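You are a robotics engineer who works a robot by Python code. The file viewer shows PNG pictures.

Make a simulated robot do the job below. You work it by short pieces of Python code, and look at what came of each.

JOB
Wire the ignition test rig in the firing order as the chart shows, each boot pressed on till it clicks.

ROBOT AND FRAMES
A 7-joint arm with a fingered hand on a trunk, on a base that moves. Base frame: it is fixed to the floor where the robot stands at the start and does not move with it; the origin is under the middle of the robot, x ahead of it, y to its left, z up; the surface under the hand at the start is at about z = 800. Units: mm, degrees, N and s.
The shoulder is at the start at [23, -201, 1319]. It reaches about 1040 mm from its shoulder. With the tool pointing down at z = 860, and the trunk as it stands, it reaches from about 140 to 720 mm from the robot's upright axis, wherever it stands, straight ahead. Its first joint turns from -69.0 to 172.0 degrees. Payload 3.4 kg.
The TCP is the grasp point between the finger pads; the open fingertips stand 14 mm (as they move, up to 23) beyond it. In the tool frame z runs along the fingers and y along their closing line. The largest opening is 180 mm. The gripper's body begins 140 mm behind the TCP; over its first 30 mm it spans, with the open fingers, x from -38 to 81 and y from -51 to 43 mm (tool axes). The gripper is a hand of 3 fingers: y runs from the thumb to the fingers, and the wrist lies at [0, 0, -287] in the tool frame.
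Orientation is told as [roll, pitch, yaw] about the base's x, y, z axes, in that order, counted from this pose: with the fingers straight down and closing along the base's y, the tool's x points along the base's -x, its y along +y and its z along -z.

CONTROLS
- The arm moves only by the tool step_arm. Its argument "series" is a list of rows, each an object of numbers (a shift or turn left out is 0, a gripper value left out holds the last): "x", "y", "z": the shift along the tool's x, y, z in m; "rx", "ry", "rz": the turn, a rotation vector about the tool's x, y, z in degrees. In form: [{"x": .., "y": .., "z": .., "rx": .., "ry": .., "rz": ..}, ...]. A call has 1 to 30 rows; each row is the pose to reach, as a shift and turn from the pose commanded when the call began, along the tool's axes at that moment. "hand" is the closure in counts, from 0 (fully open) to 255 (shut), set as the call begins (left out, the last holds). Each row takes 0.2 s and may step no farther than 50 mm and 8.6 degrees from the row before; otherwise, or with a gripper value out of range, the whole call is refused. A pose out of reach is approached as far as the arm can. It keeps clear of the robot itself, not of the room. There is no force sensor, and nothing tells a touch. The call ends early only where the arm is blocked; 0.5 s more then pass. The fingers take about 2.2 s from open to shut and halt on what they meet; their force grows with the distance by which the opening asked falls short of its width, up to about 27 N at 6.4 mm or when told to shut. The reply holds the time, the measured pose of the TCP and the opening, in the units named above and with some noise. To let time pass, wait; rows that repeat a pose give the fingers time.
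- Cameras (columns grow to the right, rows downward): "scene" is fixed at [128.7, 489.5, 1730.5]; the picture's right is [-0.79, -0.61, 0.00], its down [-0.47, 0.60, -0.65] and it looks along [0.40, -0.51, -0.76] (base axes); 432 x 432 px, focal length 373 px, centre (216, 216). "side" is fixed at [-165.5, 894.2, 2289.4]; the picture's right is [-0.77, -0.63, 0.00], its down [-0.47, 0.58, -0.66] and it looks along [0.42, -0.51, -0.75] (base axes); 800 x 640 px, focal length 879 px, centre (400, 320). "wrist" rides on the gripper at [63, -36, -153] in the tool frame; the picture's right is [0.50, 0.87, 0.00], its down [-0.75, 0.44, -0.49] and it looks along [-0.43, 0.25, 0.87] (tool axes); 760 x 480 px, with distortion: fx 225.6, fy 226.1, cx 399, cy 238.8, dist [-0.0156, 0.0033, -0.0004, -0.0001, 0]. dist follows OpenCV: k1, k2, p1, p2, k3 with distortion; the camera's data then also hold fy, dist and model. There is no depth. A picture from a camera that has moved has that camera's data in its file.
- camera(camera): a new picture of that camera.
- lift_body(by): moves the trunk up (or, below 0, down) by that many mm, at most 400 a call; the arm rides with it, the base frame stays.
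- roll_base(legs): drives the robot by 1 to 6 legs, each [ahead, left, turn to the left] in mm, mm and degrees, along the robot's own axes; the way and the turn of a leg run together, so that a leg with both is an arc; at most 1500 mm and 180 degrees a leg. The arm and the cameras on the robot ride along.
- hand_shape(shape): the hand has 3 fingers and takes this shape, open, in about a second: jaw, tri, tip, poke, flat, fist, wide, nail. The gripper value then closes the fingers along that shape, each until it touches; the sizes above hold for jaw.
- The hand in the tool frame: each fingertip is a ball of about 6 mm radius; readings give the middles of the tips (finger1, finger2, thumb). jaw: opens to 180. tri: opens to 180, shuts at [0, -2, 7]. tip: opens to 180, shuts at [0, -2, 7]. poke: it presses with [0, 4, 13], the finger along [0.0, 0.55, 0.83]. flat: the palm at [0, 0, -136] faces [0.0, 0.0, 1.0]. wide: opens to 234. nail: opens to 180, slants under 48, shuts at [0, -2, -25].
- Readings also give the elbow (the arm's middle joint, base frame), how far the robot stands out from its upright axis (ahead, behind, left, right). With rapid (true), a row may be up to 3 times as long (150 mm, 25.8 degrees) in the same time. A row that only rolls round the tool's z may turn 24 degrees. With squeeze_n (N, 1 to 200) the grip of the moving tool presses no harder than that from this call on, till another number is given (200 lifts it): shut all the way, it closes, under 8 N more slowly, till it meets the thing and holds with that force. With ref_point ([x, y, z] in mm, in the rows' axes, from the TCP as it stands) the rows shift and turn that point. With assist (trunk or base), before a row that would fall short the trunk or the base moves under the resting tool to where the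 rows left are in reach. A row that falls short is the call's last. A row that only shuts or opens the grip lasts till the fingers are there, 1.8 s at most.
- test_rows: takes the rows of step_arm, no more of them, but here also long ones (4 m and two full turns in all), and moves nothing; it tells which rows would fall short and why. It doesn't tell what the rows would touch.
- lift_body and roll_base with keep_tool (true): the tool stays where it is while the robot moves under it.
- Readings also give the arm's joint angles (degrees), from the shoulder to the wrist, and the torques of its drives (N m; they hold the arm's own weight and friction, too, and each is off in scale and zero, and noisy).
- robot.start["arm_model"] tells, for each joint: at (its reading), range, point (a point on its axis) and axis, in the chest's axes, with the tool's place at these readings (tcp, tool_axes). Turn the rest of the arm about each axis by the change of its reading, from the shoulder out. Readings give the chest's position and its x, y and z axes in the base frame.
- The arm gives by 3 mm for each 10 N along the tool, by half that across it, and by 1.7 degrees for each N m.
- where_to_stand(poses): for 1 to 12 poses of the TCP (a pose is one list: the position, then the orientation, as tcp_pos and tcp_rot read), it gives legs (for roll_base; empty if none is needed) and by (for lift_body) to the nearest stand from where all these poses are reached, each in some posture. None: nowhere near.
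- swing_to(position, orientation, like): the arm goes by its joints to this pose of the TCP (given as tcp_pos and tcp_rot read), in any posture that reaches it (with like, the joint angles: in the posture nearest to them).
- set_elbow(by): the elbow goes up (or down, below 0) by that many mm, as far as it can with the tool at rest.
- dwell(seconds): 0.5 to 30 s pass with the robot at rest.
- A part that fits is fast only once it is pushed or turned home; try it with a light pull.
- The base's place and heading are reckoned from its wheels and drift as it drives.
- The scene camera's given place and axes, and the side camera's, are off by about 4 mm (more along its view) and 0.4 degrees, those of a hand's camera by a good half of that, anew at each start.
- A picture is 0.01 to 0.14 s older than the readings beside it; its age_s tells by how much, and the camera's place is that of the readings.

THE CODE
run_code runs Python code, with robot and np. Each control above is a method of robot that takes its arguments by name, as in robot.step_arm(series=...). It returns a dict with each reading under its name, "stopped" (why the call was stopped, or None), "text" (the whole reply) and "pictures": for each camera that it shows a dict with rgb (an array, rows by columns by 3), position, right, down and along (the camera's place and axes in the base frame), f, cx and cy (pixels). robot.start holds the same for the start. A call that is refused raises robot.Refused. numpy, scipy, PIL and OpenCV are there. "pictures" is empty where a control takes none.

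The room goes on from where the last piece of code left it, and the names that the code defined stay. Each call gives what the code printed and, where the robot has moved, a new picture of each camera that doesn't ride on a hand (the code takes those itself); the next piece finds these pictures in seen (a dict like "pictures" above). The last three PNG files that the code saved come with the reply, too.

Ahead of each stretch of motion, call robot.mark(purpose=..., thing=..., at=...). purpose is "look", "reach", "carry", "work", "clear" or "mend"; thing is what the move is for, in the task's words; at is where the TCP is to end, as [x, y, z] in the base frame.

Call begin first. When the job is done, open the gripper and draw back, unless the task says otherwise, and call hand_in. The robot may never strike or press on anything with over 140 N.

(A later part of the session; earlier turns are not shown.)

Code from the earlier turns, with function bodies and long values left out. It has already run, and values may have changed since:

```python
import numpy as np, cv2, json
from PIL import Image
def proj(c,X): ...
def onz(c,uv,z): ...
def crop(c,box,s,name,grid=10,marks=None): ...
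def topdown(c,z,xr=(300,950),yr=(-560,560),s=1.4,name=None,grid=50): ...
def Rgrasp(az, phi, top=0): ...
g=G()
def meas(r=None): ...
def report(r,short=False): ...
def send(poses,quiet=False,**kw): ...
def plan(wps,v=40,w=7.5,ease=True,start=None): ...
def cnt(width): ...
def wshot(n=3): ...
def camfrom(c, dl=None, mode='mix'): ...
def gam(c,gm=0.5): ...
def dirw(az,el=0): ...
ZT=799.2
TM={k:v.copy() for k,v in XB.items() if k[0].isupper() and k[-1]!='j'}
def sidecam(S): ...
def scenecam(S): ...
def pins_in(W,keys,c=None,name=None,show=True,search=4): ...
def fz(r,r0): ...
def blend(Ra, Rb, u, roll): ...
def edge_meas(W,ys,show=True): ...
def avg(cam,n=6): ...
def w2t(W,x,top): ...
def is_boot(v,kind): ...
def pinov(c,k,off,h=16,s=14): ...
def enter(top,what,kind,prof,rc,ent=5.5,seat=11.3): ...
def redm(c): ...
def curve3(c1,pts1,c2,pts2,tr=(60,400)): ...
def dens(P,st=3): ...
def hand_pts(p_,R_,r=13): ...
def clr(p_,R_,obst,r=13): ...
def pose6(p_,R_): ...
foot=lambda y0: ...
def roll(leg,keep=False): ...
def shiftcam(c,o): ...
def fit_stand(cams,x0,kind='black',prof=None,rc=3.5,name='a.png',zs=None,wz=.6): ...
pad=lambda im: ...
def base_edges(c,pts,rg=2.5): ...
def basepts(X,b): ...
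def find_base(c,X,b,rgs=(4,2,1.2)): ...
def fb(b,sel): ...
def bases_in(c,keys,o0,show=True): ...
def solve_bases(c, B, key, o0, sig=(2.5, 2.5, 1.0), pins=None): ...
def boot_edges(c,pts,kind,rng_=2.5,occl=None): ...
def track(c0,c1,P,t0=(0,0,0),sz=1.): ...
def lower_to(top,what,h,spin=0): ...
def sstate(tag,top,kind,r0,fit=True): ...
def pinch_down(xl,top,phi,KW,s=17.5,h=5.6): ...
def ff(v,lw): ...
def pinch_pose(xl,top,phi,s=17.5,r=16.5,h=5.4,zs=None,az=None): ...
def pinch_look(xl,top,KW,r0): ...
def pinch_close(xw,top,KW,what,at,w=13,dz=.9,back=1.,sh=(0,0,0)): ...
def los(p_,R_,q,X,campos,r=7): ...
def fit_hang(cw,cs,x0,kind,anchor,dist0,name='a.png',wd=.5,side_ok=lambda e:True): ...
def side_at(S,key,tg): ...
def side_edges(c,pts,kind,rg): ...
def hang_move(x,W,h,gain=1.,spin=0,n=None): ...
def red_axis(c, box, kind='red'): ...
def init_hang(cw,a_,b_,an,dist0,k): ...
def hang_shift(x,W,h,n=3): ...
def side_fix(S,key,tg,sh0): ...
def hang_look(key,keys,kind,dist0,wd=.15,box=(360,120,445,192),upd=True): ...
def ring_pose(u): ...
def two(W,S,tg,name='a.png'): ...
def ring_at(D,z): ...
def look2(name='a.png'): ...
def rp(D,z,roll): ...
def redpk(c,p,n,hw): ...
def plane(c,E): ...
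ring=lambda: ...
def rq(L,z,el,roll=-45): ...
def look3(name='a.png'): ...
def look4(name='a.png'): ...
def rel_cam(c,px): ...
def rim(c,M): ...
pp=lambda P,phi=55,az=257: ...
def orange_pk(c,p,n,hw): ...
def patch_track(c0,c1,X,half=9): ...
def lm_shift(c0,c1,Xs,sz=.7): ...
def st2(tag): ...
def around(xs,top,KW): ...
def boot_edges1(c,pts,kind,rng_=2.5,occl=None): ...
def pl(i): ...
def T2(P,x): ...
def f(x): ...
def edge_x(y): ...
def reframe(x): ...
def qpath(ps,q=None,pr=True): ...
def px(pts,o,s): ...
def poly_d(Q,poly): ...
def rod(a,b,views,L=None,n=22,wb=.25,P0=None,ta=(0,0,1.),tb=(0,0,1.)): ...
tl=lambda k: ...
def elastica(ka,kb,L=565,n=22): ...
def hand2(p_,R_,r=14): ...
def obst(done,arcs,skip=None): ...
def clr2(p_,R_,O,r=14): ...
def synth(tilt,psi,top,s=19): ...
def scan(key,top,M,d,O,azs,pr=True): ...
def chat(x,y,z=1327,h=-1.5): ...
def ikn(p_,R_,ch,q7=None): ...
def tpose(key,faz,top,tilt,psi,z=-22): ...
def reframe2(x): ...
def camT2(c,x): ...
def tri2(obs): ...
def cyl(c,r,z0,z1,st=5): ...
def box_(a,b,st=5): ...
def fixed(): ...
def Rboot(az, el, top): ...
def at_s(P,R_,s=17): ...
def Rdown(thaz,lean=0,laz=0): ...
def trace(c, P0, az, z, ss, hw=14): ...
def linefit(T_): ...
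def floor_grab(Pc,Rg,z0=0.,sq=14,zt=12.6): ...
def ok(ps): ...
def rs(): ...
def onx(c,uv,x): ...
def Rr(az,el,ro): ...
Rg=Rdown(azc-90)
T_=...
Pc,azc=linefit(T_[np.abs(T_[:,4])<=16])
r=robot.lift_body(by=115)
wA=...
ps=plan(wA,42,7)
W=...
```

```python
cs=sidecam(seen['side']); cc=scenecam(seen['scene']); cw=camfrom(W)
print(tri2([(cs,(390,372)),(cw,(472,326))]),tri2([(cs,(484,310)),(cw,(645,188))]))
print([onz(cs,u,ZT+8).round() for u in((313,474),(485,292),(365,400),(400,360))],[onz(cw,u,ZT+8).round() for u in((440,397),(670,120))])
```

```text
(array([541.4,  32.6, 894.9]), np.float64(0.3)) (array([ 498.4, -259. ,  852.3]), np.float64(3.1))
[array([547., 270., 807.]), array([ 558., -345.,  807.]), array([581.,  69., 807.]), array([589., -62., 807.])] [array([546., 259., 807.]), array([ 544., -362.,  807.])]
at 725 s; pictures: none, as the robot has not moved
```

```python
wB=[(np.array([492,-112,1100.]),Rr(-2,23,12)),(np.array([485,-60,1050.]),Rr(2,26,18)),(np.array([482,10,1000.]),Rr(3,29,18)),(np.array([482,25,950.]),Rr(3,32,14)),(np.array([486,-5,890.]),Rr(0,36,6)),(np.array([488,-40,845.]),Rr(-3,40,0)),(np.array([488,-46,820.]),Rr(-4,42,0))]
ps=plan(wB,26,6)
if ok(ps):
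    send(ps); W=wshot(1); Image.fromarray(gam(W,.7)['rgb']).save('a.png')
```

```text
t 731.9 pos [488.  -46.2 821.4] err [ 0.  -0.2  1.4] rot [ 0.1 -0.3  0.1] w 0.0 stop None
  q [-50.3, 129.4, 54.6, 61.3, -78.5, 31.7, 11.9] tau [25.31, 7.34, 8.67, -0.88, 0.94, -0.63, 0.11] elbow [-78.9, -76.6, 1081.8] tips [[3.3, 5.4, 8.2], [-2.7, 4.3, 6.9], [0.2, -2.4, 8.0]] chest [-326.4, 410.7, 1011.4]
at 732 s; pictures: scene, side, a.png
```

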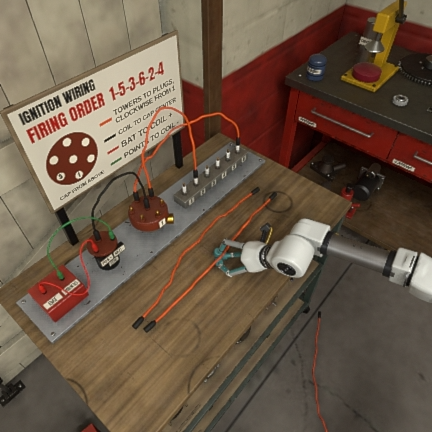

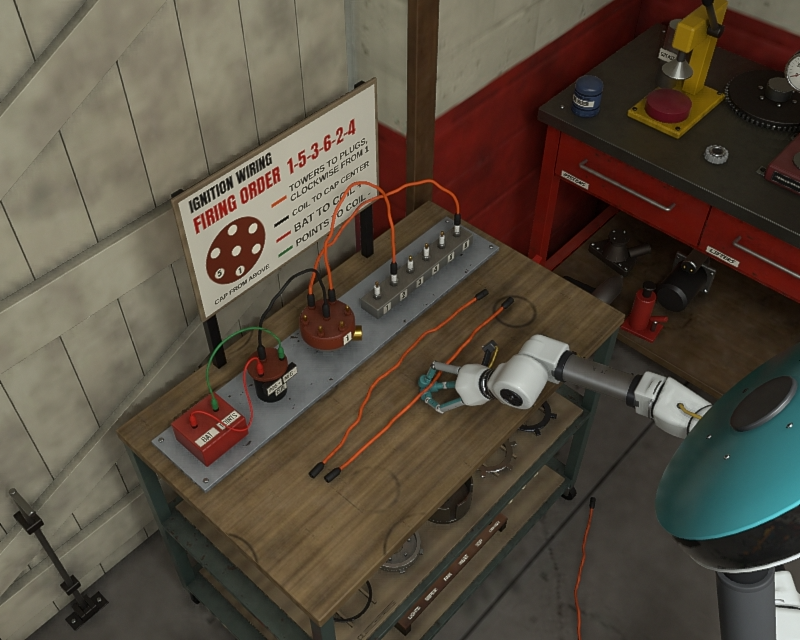

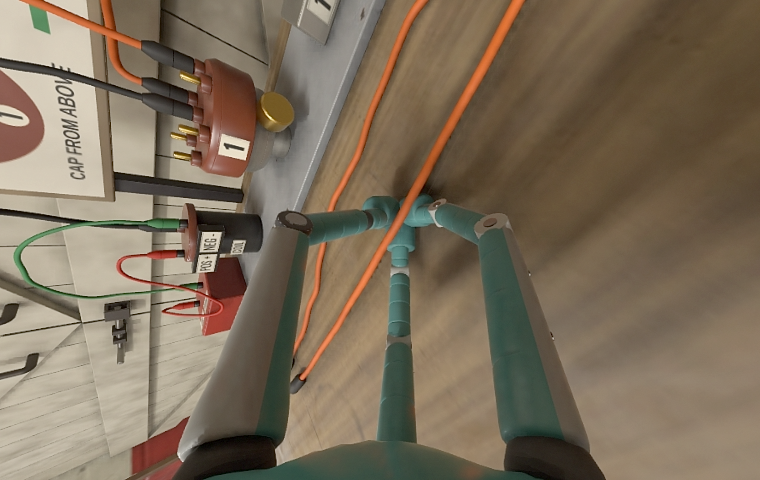

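```python
robot.mark(purpose="mend",thing="second fallen plug lead: let go on the bench",at=[440,-50,880])
p0=g.p.copy(); ps=plan([(p0+[-22,0,2],Rr(0,46,0))],10,5)
ps2=plan([(p0+[-25,0,6],Rr(0,58,0)),(p0+[-32,0,18],Rr(0,66,0)),(p0+[-48,-4,50],Rr(-3,62,0))],12,6,start=ps[-1])
if ok(ps+ps2):
    send(ps,quiet=True); send(ps2,hand=cnt(40)); W=wshot(1); Image.fromarray(gam(W,.7)['rgb']).save('a.png')
```

```text
t 736.7 pos [439.8 -49.2 870.7] err [-0.2  0.8  0.7] rot [-0.  -0.4 -0.1] w 40.2 stop None
  q [-45.6, 135.5, 56.3, 48.0, -66.6, 62.1, -1.1] tau [26.5, 7.68, 7.57, -0.89, 1.13, -0.47, 0.1] elbow [-56.6, -47.4, 1113.8] tips [[23.1, 13.7, 7.1], [-23.3, 12.5, 8.0], [-0.6, -27.5, 7.1]] chest [-326.3, 410.9, 1011.1]
at 737 s; pictures: scene, side, a.png
```

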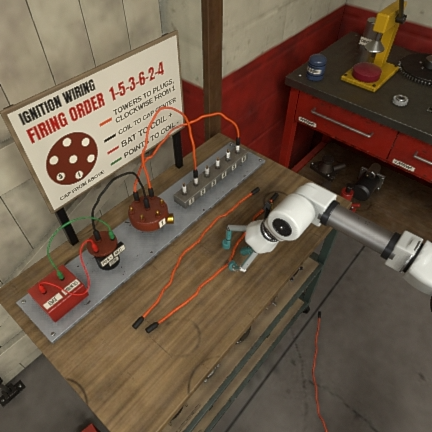

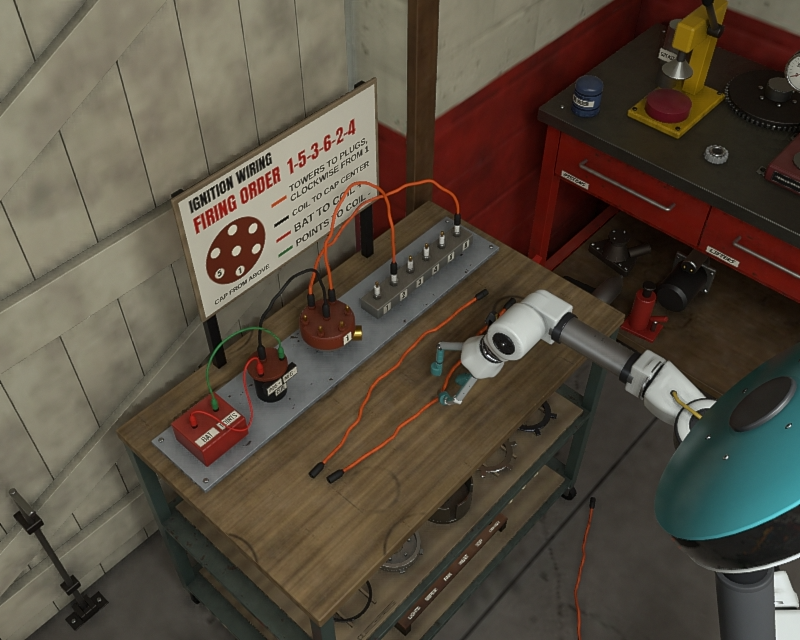

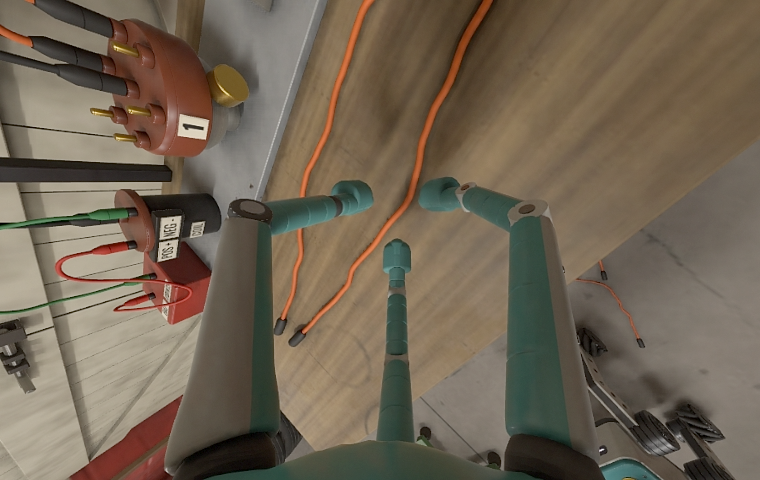

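```python
robot.mark(purpose="mend",thing="third fallen plug lead: reach its cable on the floor",at=[-50,50,14])
wC=[(np.array([330,-80,875.]),Rgrasp(-12,52,0)),(np.array([205,-120,770.]),Rgrasp(-25,45,0)),(np.array([125,-100,550.]),Rgrasp(-25,58,0)),(np.array([-20,35,280.]),Rdown(-35,6,-30))]
ps=plan(wC,44,7.5); print(len(ps)); qpath(ps)
if ok(ps):
    send(ps,hand=cnt(34)); r=robot.lift_body(by=-113); g.last=r; W=rs(); report(r)
    W=wshot(3); cw=camfrom(W); Image.fromarray(gam(W,.65)['rgb']).save('b.png'); topdown(gam(cw,.6),5,(-420,250),(-380,330),1.4,'a.png',50)
```

```text
22
[[ -43  131   55   55  -70   60    3    0]
 [ -26  108   50   91  -97   58   32    0]
 [ -25   89   47  111 -123   61   51    0]
 [ -32   87   40  112 -128   55   56    0]
 [ -45   97   32  108 -133   42   71    0]
 [ -63  110   34  102 -133   35   88    0]
 [ -64  144    7  101 -151   18  147   34]
 [ -64  145    7  102 -141   13  139   90]] [ -64  145    7  102 -141   13  139   90]
t 742.8 pos [-19.3  34.  279.6] err [ 0.7 -1.  -0.4] rot [-0.2 -0.1 -0. ] w 33.0 stop None
  q [8.7, 44.5, -15.9, 90.5, -143.9, 64.3, 47.0] tau [6.24, 16.6, 6.42, 5.82, 1.08, -0.25, 0.03] elbow [-353.0, -49.7, 724.7] tips [[20.1, 12.7, 7.2], [-20.2, 12.1, 7.2], [-0.3, -23.7, 7.7]] chest [-329.4, 411.5, 1010.9]
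t 744.8 pos [-17.9  34.3 165.6] err [ 0.3 -0.8 -0.9] rot [-0.1 -0.  -0. ] w 33.0 stop None
  q [12.0, 47.9, -13.5, 97.5, -144.6, 60.6, 51.3] tau [1.87, 16.47, 5.95, 5.68, 1.01, -0.25, 0.06] elbow [-337.1, -65.4, 634.2] tips [[20.1, 12.7, 7.2], [-20.2, 12.1, 7.2], [-0.3, -23.7, 7.7]] chest [-264.5, 408.5, 901.6]
at 745 s; pictures: scene, side, b.png, a.png
```

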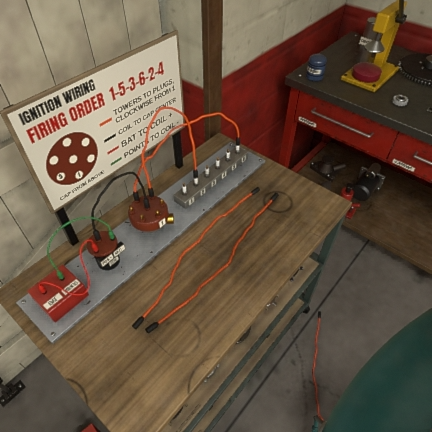

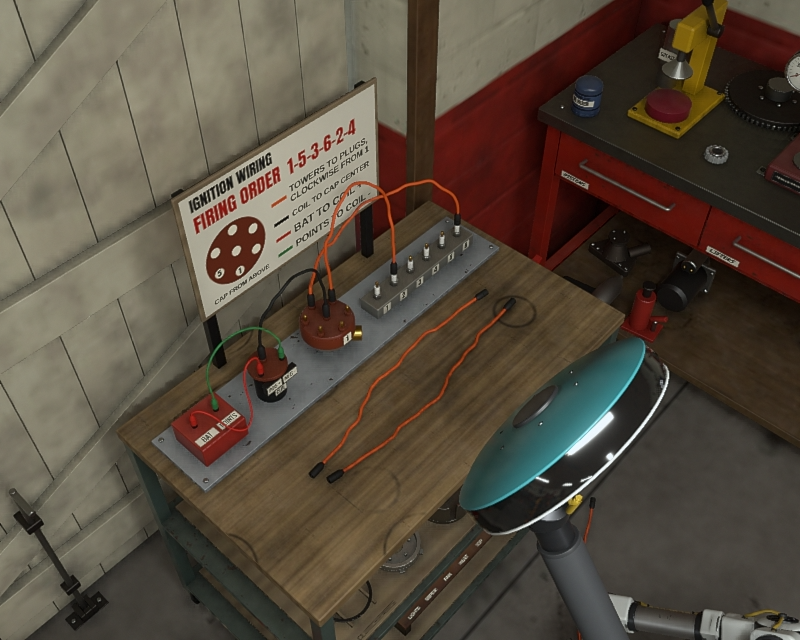

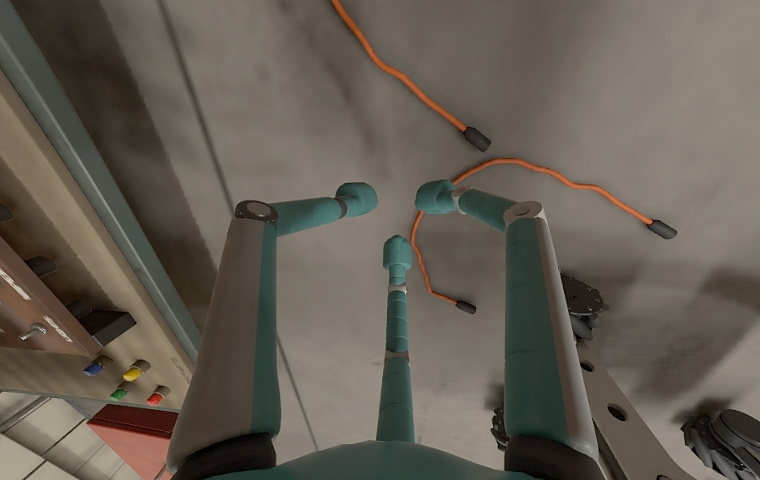

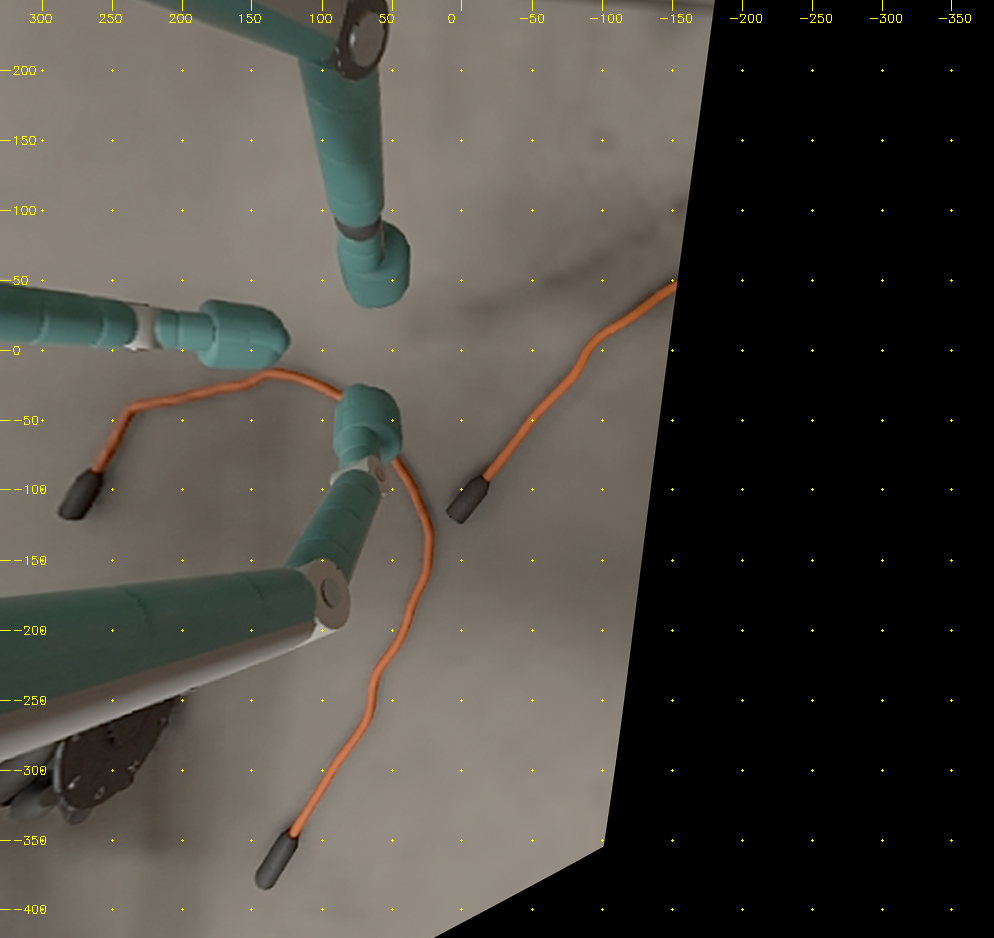

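```python
Pc=np.array([-68,52,3.5]); azc=42; Rg=Rdown(azc-90)
ps=plan([(np.r_[Pc[:2]+(g.p-Pc)[:2]*.2,85],blend(g.R,Rg,.8,0)),(np.r_[Pc[:2],34],Rg)],32)
if ok(ps+[(np.r_[Pc[:2],10],Rg)]):
    send(ps,hand=cnt(28)); W=wshot(3); cw=camfrom(W); T_=trace(cw,Pc,azc,3.5,np.arange(-40,41,8),18); print(T_.round(1)); crop(gam(W,.7),(300,100,500,300),4,'b.png',grid=0,marks=proj(cw,T_[:,:3]))
```

```text
t 746.6 pos [-67.6  52.   32.6] err [ 0.4  0.  -1.4] rot [ 0.1 -0.1  0. ] w 28.7 stop None
  q [17.6, 34.5, -16.5, 70.9, -144.3, 49.6, 48.5] tau [2.2, 13.71, 4.61, 5.2, 0.79, -0.22, 0.1] elbow [-324.7, 3.0, 571.9] tips [[17.8, 10.2, 6.4], [-18.3, 10.0, 6.6], [0.5, -19.9, 6.7]] chest [-264.8, 408.9, 901.5]
[[-104.8   33.     3.5    7.   -40. ]
 [ -97.2   36.6    3.5    6.8  -32. ]
 [ -89.3   39.8    3.5    6.   -24. ]
 [ -76.2   49.2    3.5    7.8   -8. ]
 [ -69.    53.1    3.5    7.     0. ]
 [ -61.6   56.9    3.5    7.8    8. ]
 [ -54.6   61.     3.5    7.    16. ]
 [ -48.2   65.8    3.5    8.    24. ]
 [ -42.5   71.6    3.5    9.    32. ]
 [ -37.9   78.3    3.5    8.2   40. ]]
at 747 s; pictures: scene, side, b.png
```

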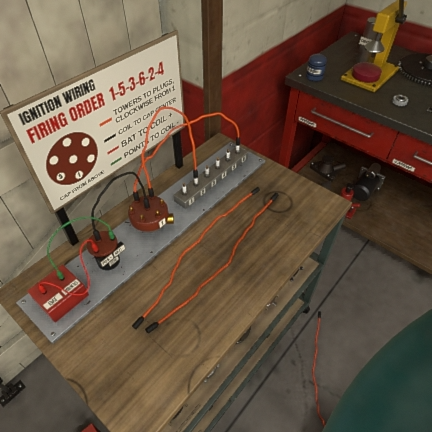

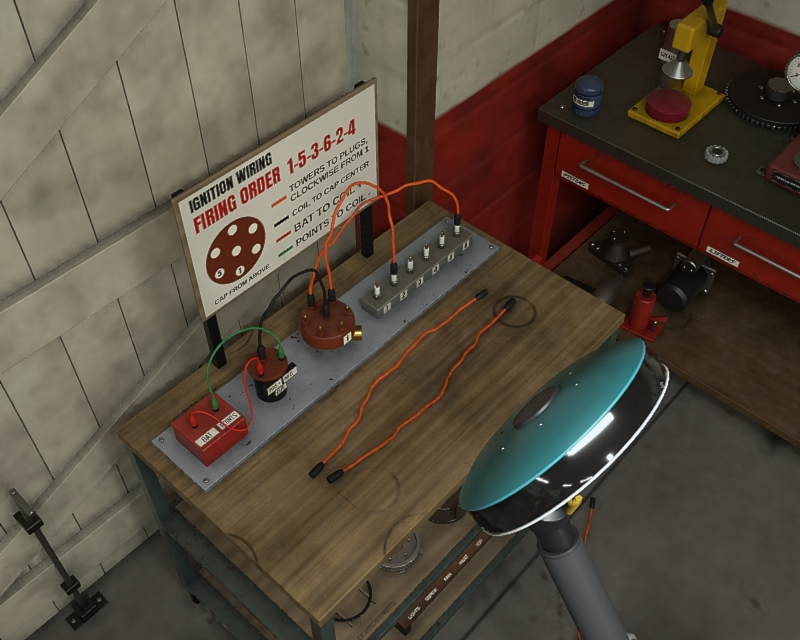

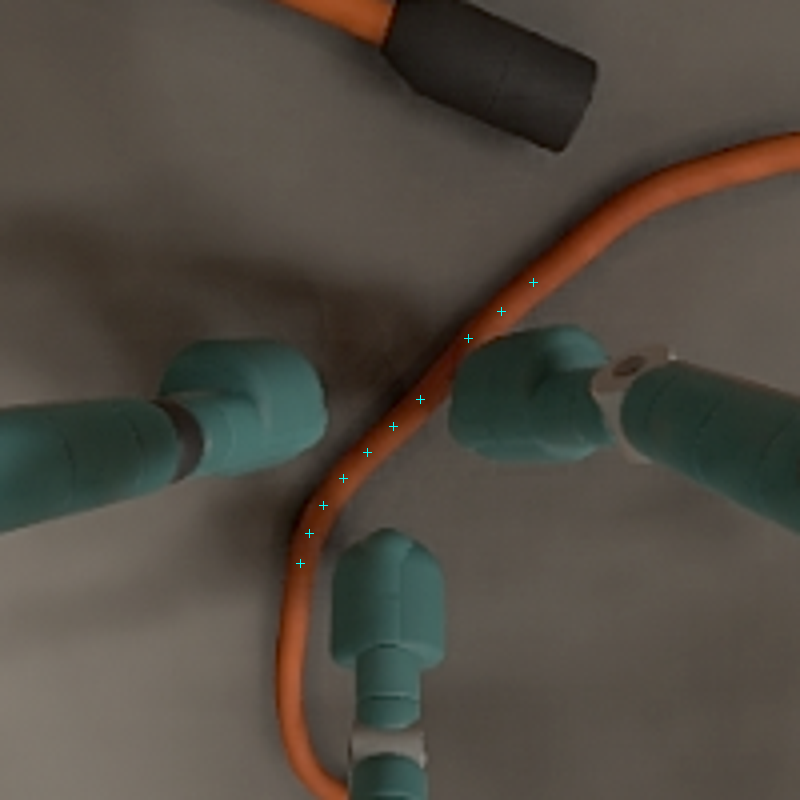

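```python
g.p=meas()[0]+[0,0,.3]
Pc,azc=linefit(T_[(T_[:,4]>=-24)&(T_[:,4]<=16)]); print(Pc,azc); Rg=Rdown(azc-90)
def floor_grab(Pc,Rg,z0=0.,sq=9,zt=13.2):
    r0=g.last; p=np.r_[Pc[:2],z0]; d0=g.p-(p+[0,0,zt]); Ra=g.R
    send([(p+[0,0,zt]+d0*[a*a,a*a,a],blend(Ra,Rg,1-a*a,0)) for a in(.7,.4,.18,.05,0)],quiet=True); pm,Rm=meas(); print('down F',fz(g.last,r0).round(1),'err',(pm-g.p).round(1),'tipz',((pm+np.array(g.last['fingertips'])@Rm.T)[:,2]-z0).round(1))
    pg=g.p.copy(); send([(pg,Rg)]*3,hand=255,squeeze_n=sq,quiet=True); print('shut',g.last['gripper_width'],g.last['fingertips'])
    send([(pg+[0,0,z],Rg) for z in(3,9,20,35,48)],quiet=True); W=wshot(1); print('lift',g.last['gripper_width'],g.last['fingertips']); crop(gam(W,.7),(280,90,520,330),4,'a.png',grid=0); return W
W=floor_grab(Pc+dirw(azc+90)*2,Rg)
```

```text
[-70.1592711   52.00695103   3.5       ] 31.089063638163548
down F [-0.2 -0.2  1.9] err [-1.2 -1.1  1.4] tipz [8.2 8.  7.9]
shut 6.9 [[10.8, 6.8, 7.8], [-10.9, 6.0, 6.5], [-0.1, -8.8, 7.6]]
lift 1.2 [[6.4, 6.2, 6.8], [-8.9, 5.8, 8.2], [0.1, -7.0, 8.6]]
at 751 s; pictures: scene, side, a.png
```

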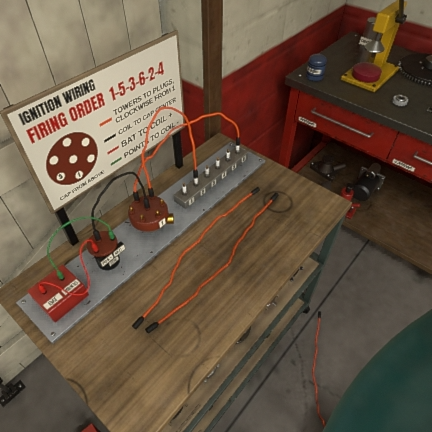

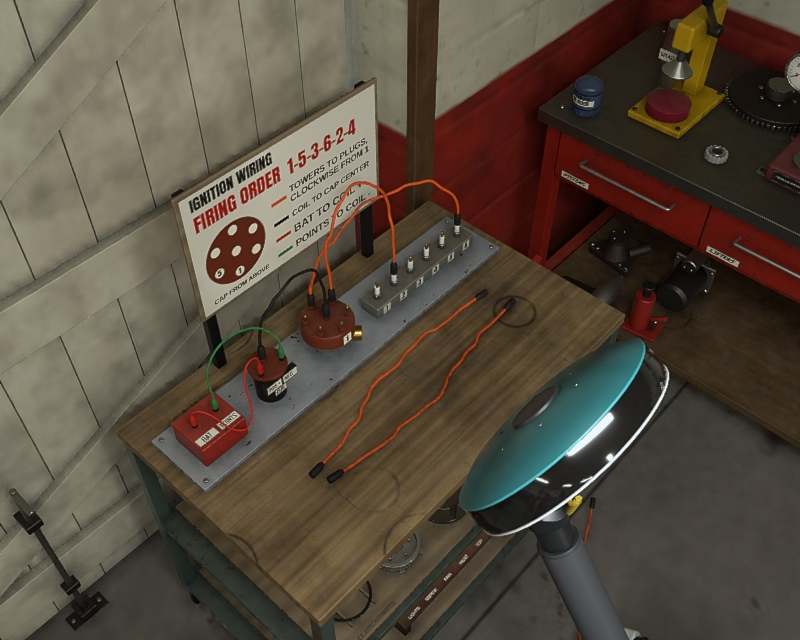

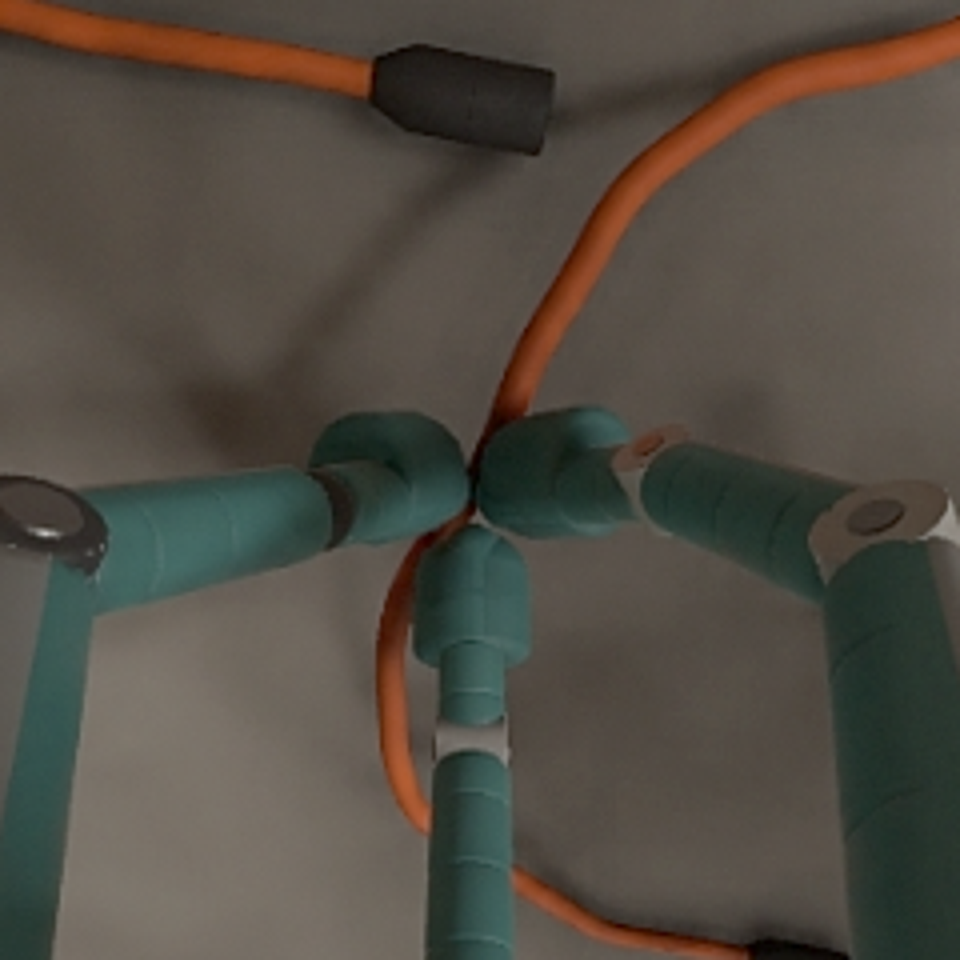

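```python
robot.mark(purpose="mend",thing="third fallen plug lead: carry back to the bench",at=[420,-30,820])
ps=plan([(g.p+[8,-8,70],g.R),(np.array([-10,20,240.]),Rdown(-40,8,-20)),(np.array([60,0,370.]),Rdown(-15,25,-10))],32,7)
if ok(ps):
    send(ps,squeeze_n=7); W=wshot(1); Image.fromarray(gam(W,.7)['rgb']).save('a.png')
```

```text
t 754.0 pos [ 59.4   1.8 369.4] err [-0.6  1.8 -0.6] rot [0.1 0.1 0.3] w 1.8 stop None
  q [-11.5, 71.5, 12.2, 123.0, -139.8, 51.9, 50.7] tau [3.4, 16.2, 7.45, 4.94, 0.73, -0.3, 0.13] elbow [-333.1, -153.6, 787.4] tips [[4.7, 7.0, 5.8], [-8.9, 5.8, 8.2], [-0.2, -6.0, 8.1]] chest [-264.6, 408.3, 901.4]
at 754 s; pictures: scene, side, a.png
```

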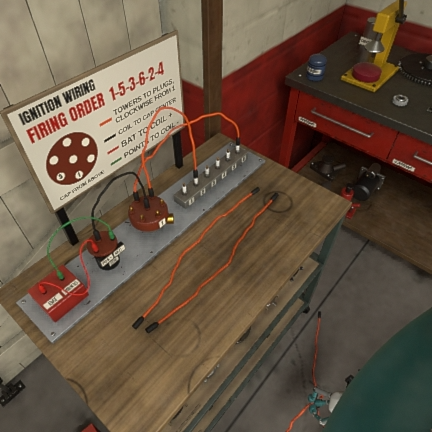

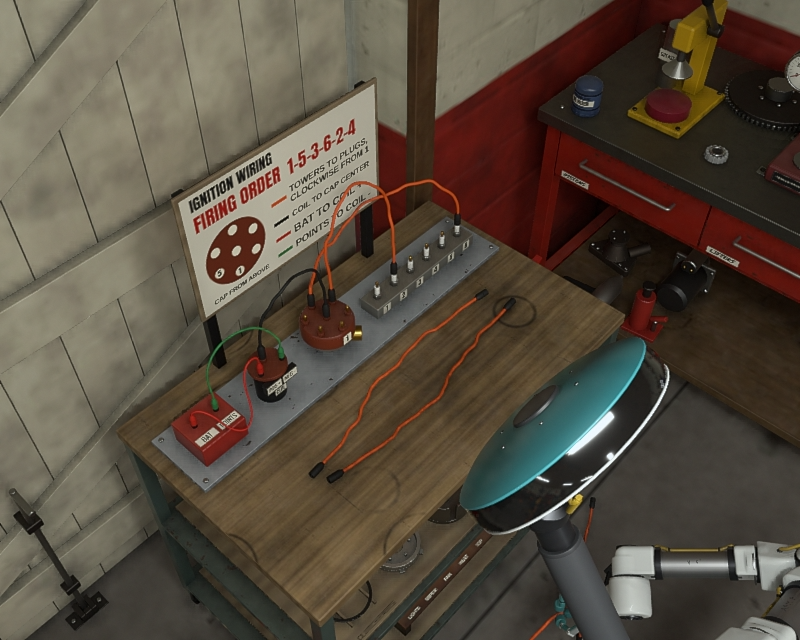

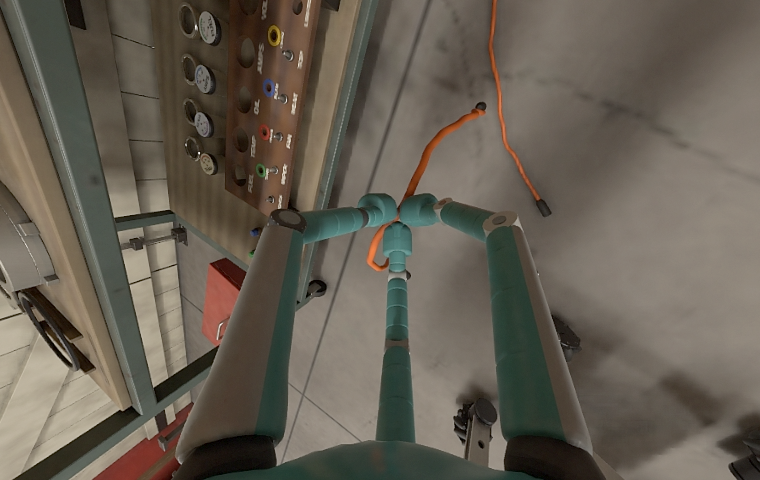

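```python
r=robot.lift_body(by=115); g.last=r; rs()
wA=[(np.array([140,-40,660.]),Rgrasp(-15,48,0)),(np.array([195,-110,900.]),Rgrasp(-25,30,0)),(np.array([255,-90,1130.]),Rgrasp(-20,20,0)),(np.array([350,-20,1180.]),Rgrasp(-10,17,0)),(np.array([415,20,1170.]),Rgrasp(-5,17,0))]
ps=plan(wA,42,7); print(len(ps))
if ok(ps):
    send(ps); W=wshot(1); Image.fromarray(gam(W,.7)['rgb']).save('a.png')
    if g.last['gripper_width']>.5 or True:
        roll([190,0,0]); W=rs(); Image.fromarray(gam(W,.7)['rgb']).save('b.png')
```

```text
24
t 766.3 pos [ 416.6   20.7 1172.3] err [1.6 0.7 2.3] rot [-0.2  0.1 -0.1] w 1.8 stop None
  q [-9.0, 128.9, 42.0, 83.9, -97.1, 34.8, 41.3] tau [18.33, 15.76, 8.88, -1.83, 0.4, -0.63, 0.13] elbow [-194.6, -79.4, 1225.9] tips [[5.1, 6.4, 6.1], [-8.9, 5.8, 8.2], [-0.2, -6.0, 8.1]] chest [-330.0, 412.4, 1015.4]
None [-240.6  413.9   -2.6]
t 768.7 pos [ 604.5    9.9 1171.6] err [-1.9  2.5  1.6] rot [-0.2  0.1 -0.1] w 1.8 stop None
  q [-9.0, 128.9, 41.9, 84.0, -97.1, 34.8, 41.3] tau [19.01, 17.06, 9.33, -2.27, 0.53, -0.68, 0.07] elbow [-7.1, -86.6, 1227.4] tips [[5.1, 6.4, 6.1], [-8.9, 5.8, 8.2], [-0.2, -6.0, 8.1]] chest [-138.6, 402.1, 1014.9]
at 770 s; pictures: scene, side, a.png, b.png
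```

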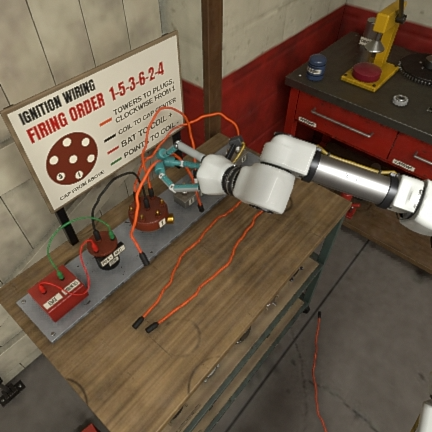

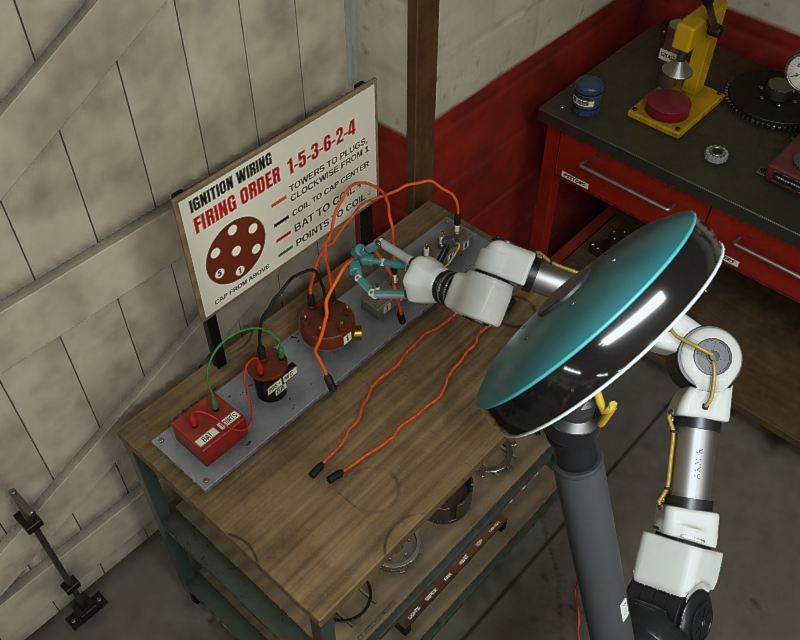

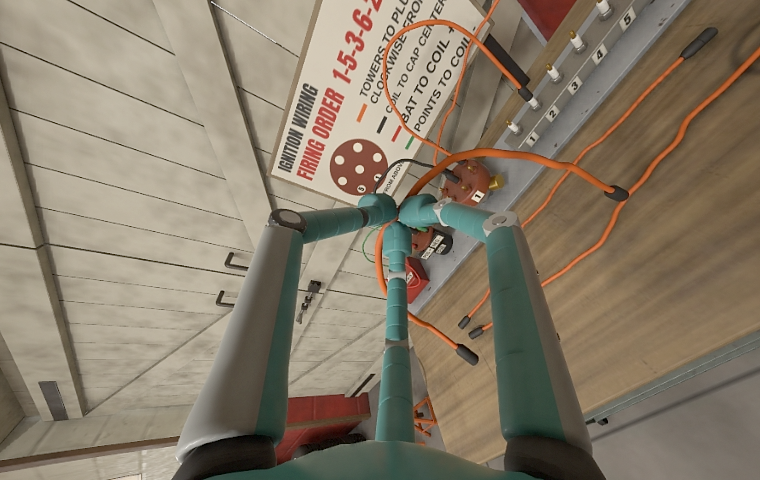

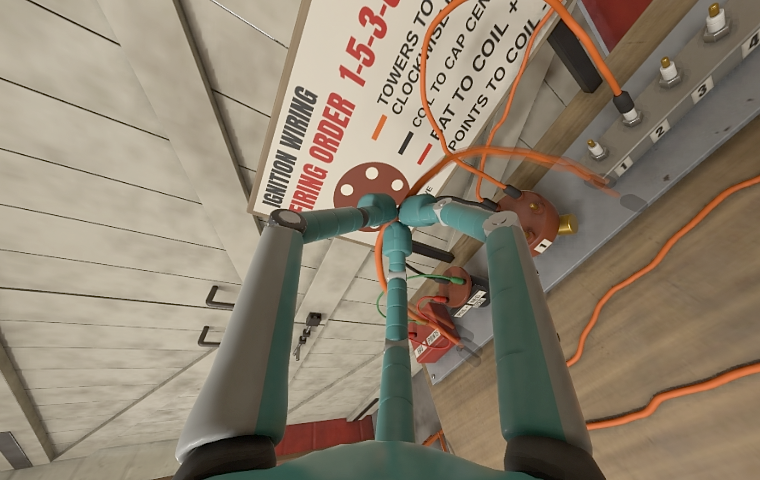

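```python
S1=avg('side',1); W=wshot(1); cs=sidecam(S1); cw=camfrom(W)
crop(gam(S1,.8),(290,220,450,420),5,'a.png',grid=20); Image.fromarray(gam(W,.7)['rgb']).save('b.png'); print(edge_meas(W,np.arange(-200,200,10)))
print([onz(cw,u,ZT+4).round() for u in((575,355),(640,272),(700,212),(755,180))])
```

```text
edge 0 None
None
[array([562., 100., 803.]), array([585., -50., 803.]), array([ 589., -146.,  803.]), array([ 577., -195.,  803.])]
at 773 s; pictures: a.png, b.png
```

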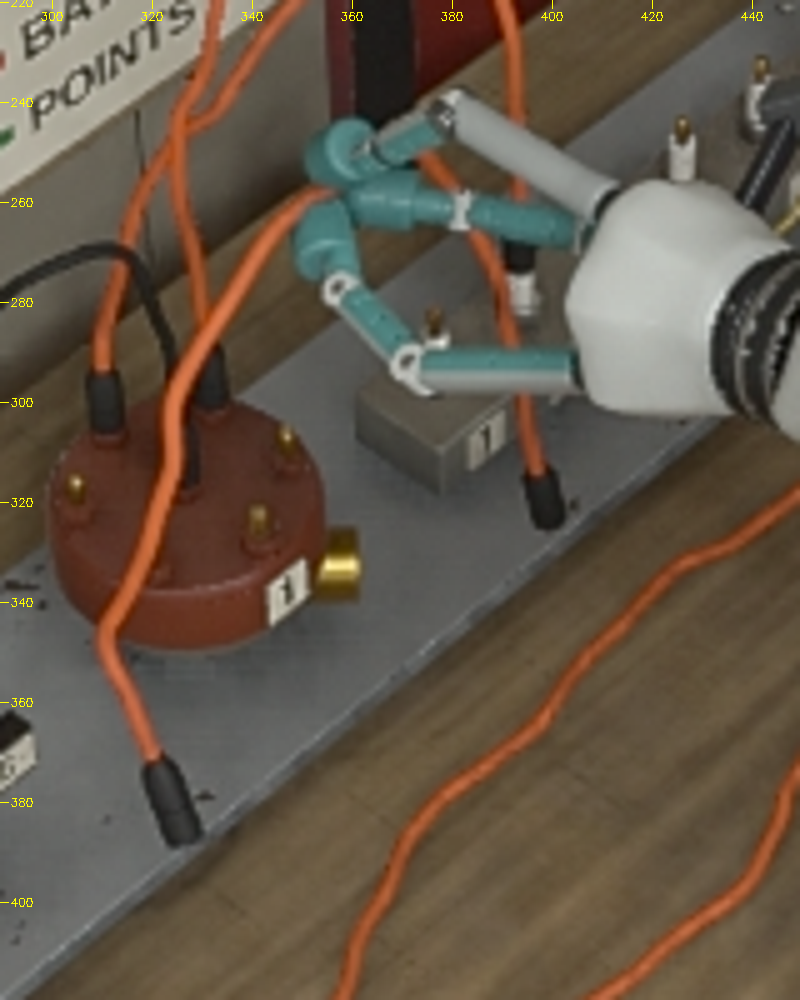

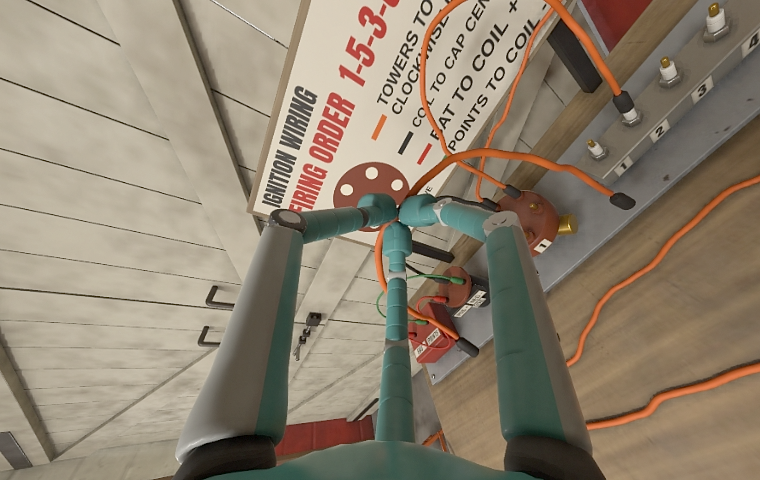

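```python
print(tri2([(cs,(326.5,386.5)),(cw,(475,353))]),tri2([(cs,(399,324.5)),(cw,(631,205))]),tri2([(cs,(311,347)),(cw,(412,313))]))
print([onz(cw,u,ZT).round() for u in((758,118),(660,203),(555,284),(433,385))],[onz(cs,u,ZT).round() for u in((438,303),(370,355),(295,418))])
obs,_=pins_in(W,['P1','P3','P4'],cw,search=9); print({k:(onz(cw,u,TM[k][2])-TM[k]).round(1) for k,u in obs.items()})
```

```text
(array([603.8, 163. , 941.7]), np.float64(3.4)) (array([ 637.7, -119.5,  839. ]), np.float64(0.2)) (array([ 650.7,  153.5, 1037.5]), np.float64(10.1))
[array([ 620., -264.,  799.]), array([ 629., -143.,  799.]), array([655.,  36., 799.]), array([696., 419., 799.])] [array([ 628., -255.,  799.]), array([654., -37., 799.]), array([670., 189., 799.])]

{}
at 773 s; pictures: none, as the robot has not moved
```

```python
wB=[(np.array([592,30,1150.]),Rr(-4,19,10)),(np.array([594,70,1090.]),Rr(-4,22,26)),(np.array([604,160,1010.]),Rr(-5,25,38)),(np.array([610,200,945.]),Rr(-5,28,36)),(np.array([612,180,885.]),Rr(-5,33,20)),(np.array([613,150,845.]),Rr(-5,38,6)),(np.array([613,142,822.]),Rr(-5,42,0))]
ps=plan(wB,26,6)
if ok(ps):
    send(ps); W=wshot(1); Image.fromarray(gam(W,.7)['rgb']).save('a.png')
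```

```text
t 780.4 pos [613.7 140.5 820.8] err [ 0.7 -1.5 -1.2] rot [-0.2 -0.1  0. ] w 0.3 stop None
  q [-39.0, 140.2, 49.2, 88.8, -109.8, 41.5, 64.9] tau [24.71, 5.52, 8.99, -1.05, 0.34, -0.38, 0.12] elbow [130.7, -33.2, 1153.6] tips [[3.9, 4.3, 5.4], [-3.0, 4.2, 5.9], [0.1, -4.2, 6.9]] chest [-137.5, 404.1, 1012.3]
at 780 s; pictures: scene, side, a.png
```

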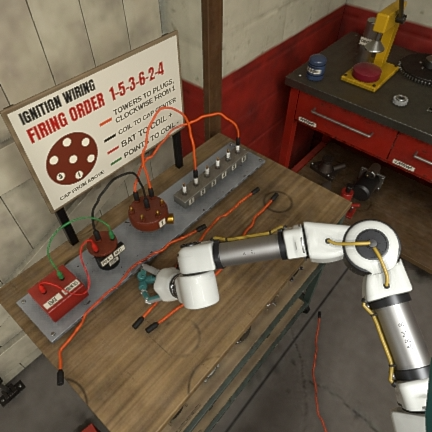

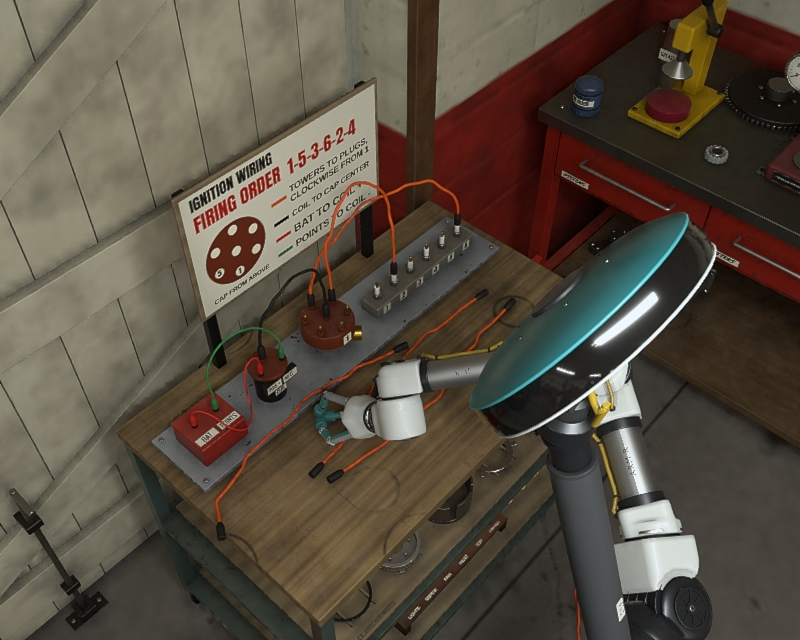

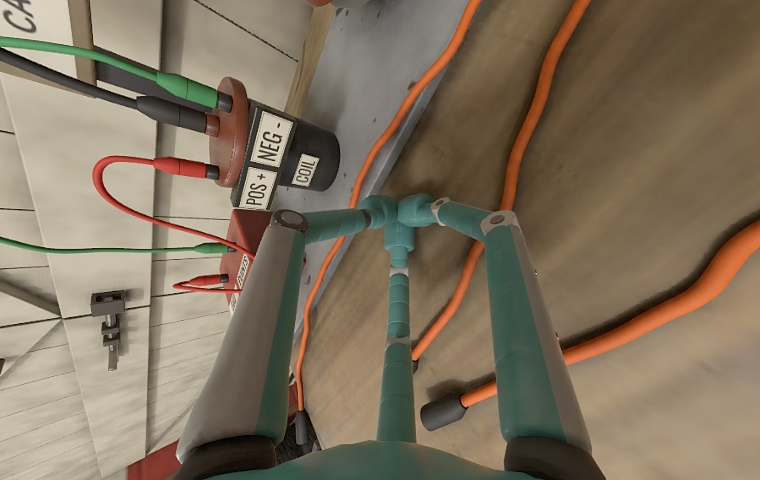

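```python
robot.mark(purpose="mend",thing="fourth fallen plug lead: reach its cable on the floor",at=[55,-165,14])
wC=[(g.p+[-35,-10,50],g.R),(np.array([450,-70,900.]),Rgrasp(-20,40,0)),(np.array([270,-270,880.]),Rgrasp(-48,38,0)),(np.array([170,-340,700.]),Rgrasp(-60,45,0)),(np.array([115,-280,480.]),Rdown(-15,28,-62)),(np.array([70,-185,280.]),Rdown(22,6,-60))]
ps=plan(wC,44,7.5); print(len(ps)); qpath(ps)
if ok(ps):
    send(ps,hand=cnt(34)); r=robot.lift_body(by=-115); g.last=r; W=rs(); report(r)
    W=wshot(3); cw=camfrom(W); Image.fromarray(gam(W,.65)['rgb']).save('b.png'); topdown(gam(cw,.6),5,(-250,350),(-560,130),1.4,'a.png',50)
```

```text
35
[[ -37  138   49   91 -108   43   63    0]
 [ -19  117   43  106 -111   55   61    0]
 [  -6   84   47  114 -124   77   47    0]
 [ -10   63   63  117 -137   89   39    0]
 [ -18   47   58  112 -145   77   35    0]
 [ -27   50   44  103 -141   64   12    0]
 [ -21   55   19   86 -129   52  -18    0]] [  -8   51    4   73 -125   52  -41    0]
t 789.2 pos [  71.6 -186.9  279. ] err [ 1.6 -1.9 -1. ] rot [0.1 0.2 0. ] w 32.5 stop None
  q [-7.5, 52.5, 2.1, 73.2, -124.1, 51.5, -39.2] tau [1.24, 23.05, 7.27, 4.02, 0.99, -0.16, 0.05] elbow [-223.8, -94.4, 784.9] tips [[20.2, 11.7, 8.2], [-19.5, 12.5, 7.9], [0.2, -23.1, 8.5]] chest [-141.2, 403.7, 1014.6]
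t 791.3 pos [  70.7 -186.9  164.6] err [ 0.3 -0.7 -0.5] rot [ 0. -0.  0.] w 32.5 stop None
  q [-4.1, 66.7, -10.9, 78.1, -112.7, 34.4, -28.9] tau [0.23, 22.15, 6.1, 2.37, 0.83, -0.21, 0.06] elbow [-160.0, -142.9, 745.9] tips [[20.2, 11.7, 8.2], [-19.5, 12.5, 7.9], [0.2, -23.1, 8.5]] chest [-73.6, 398.9, 899.2]
at 791 s; pictures: scene, side, b.png, a.png
```

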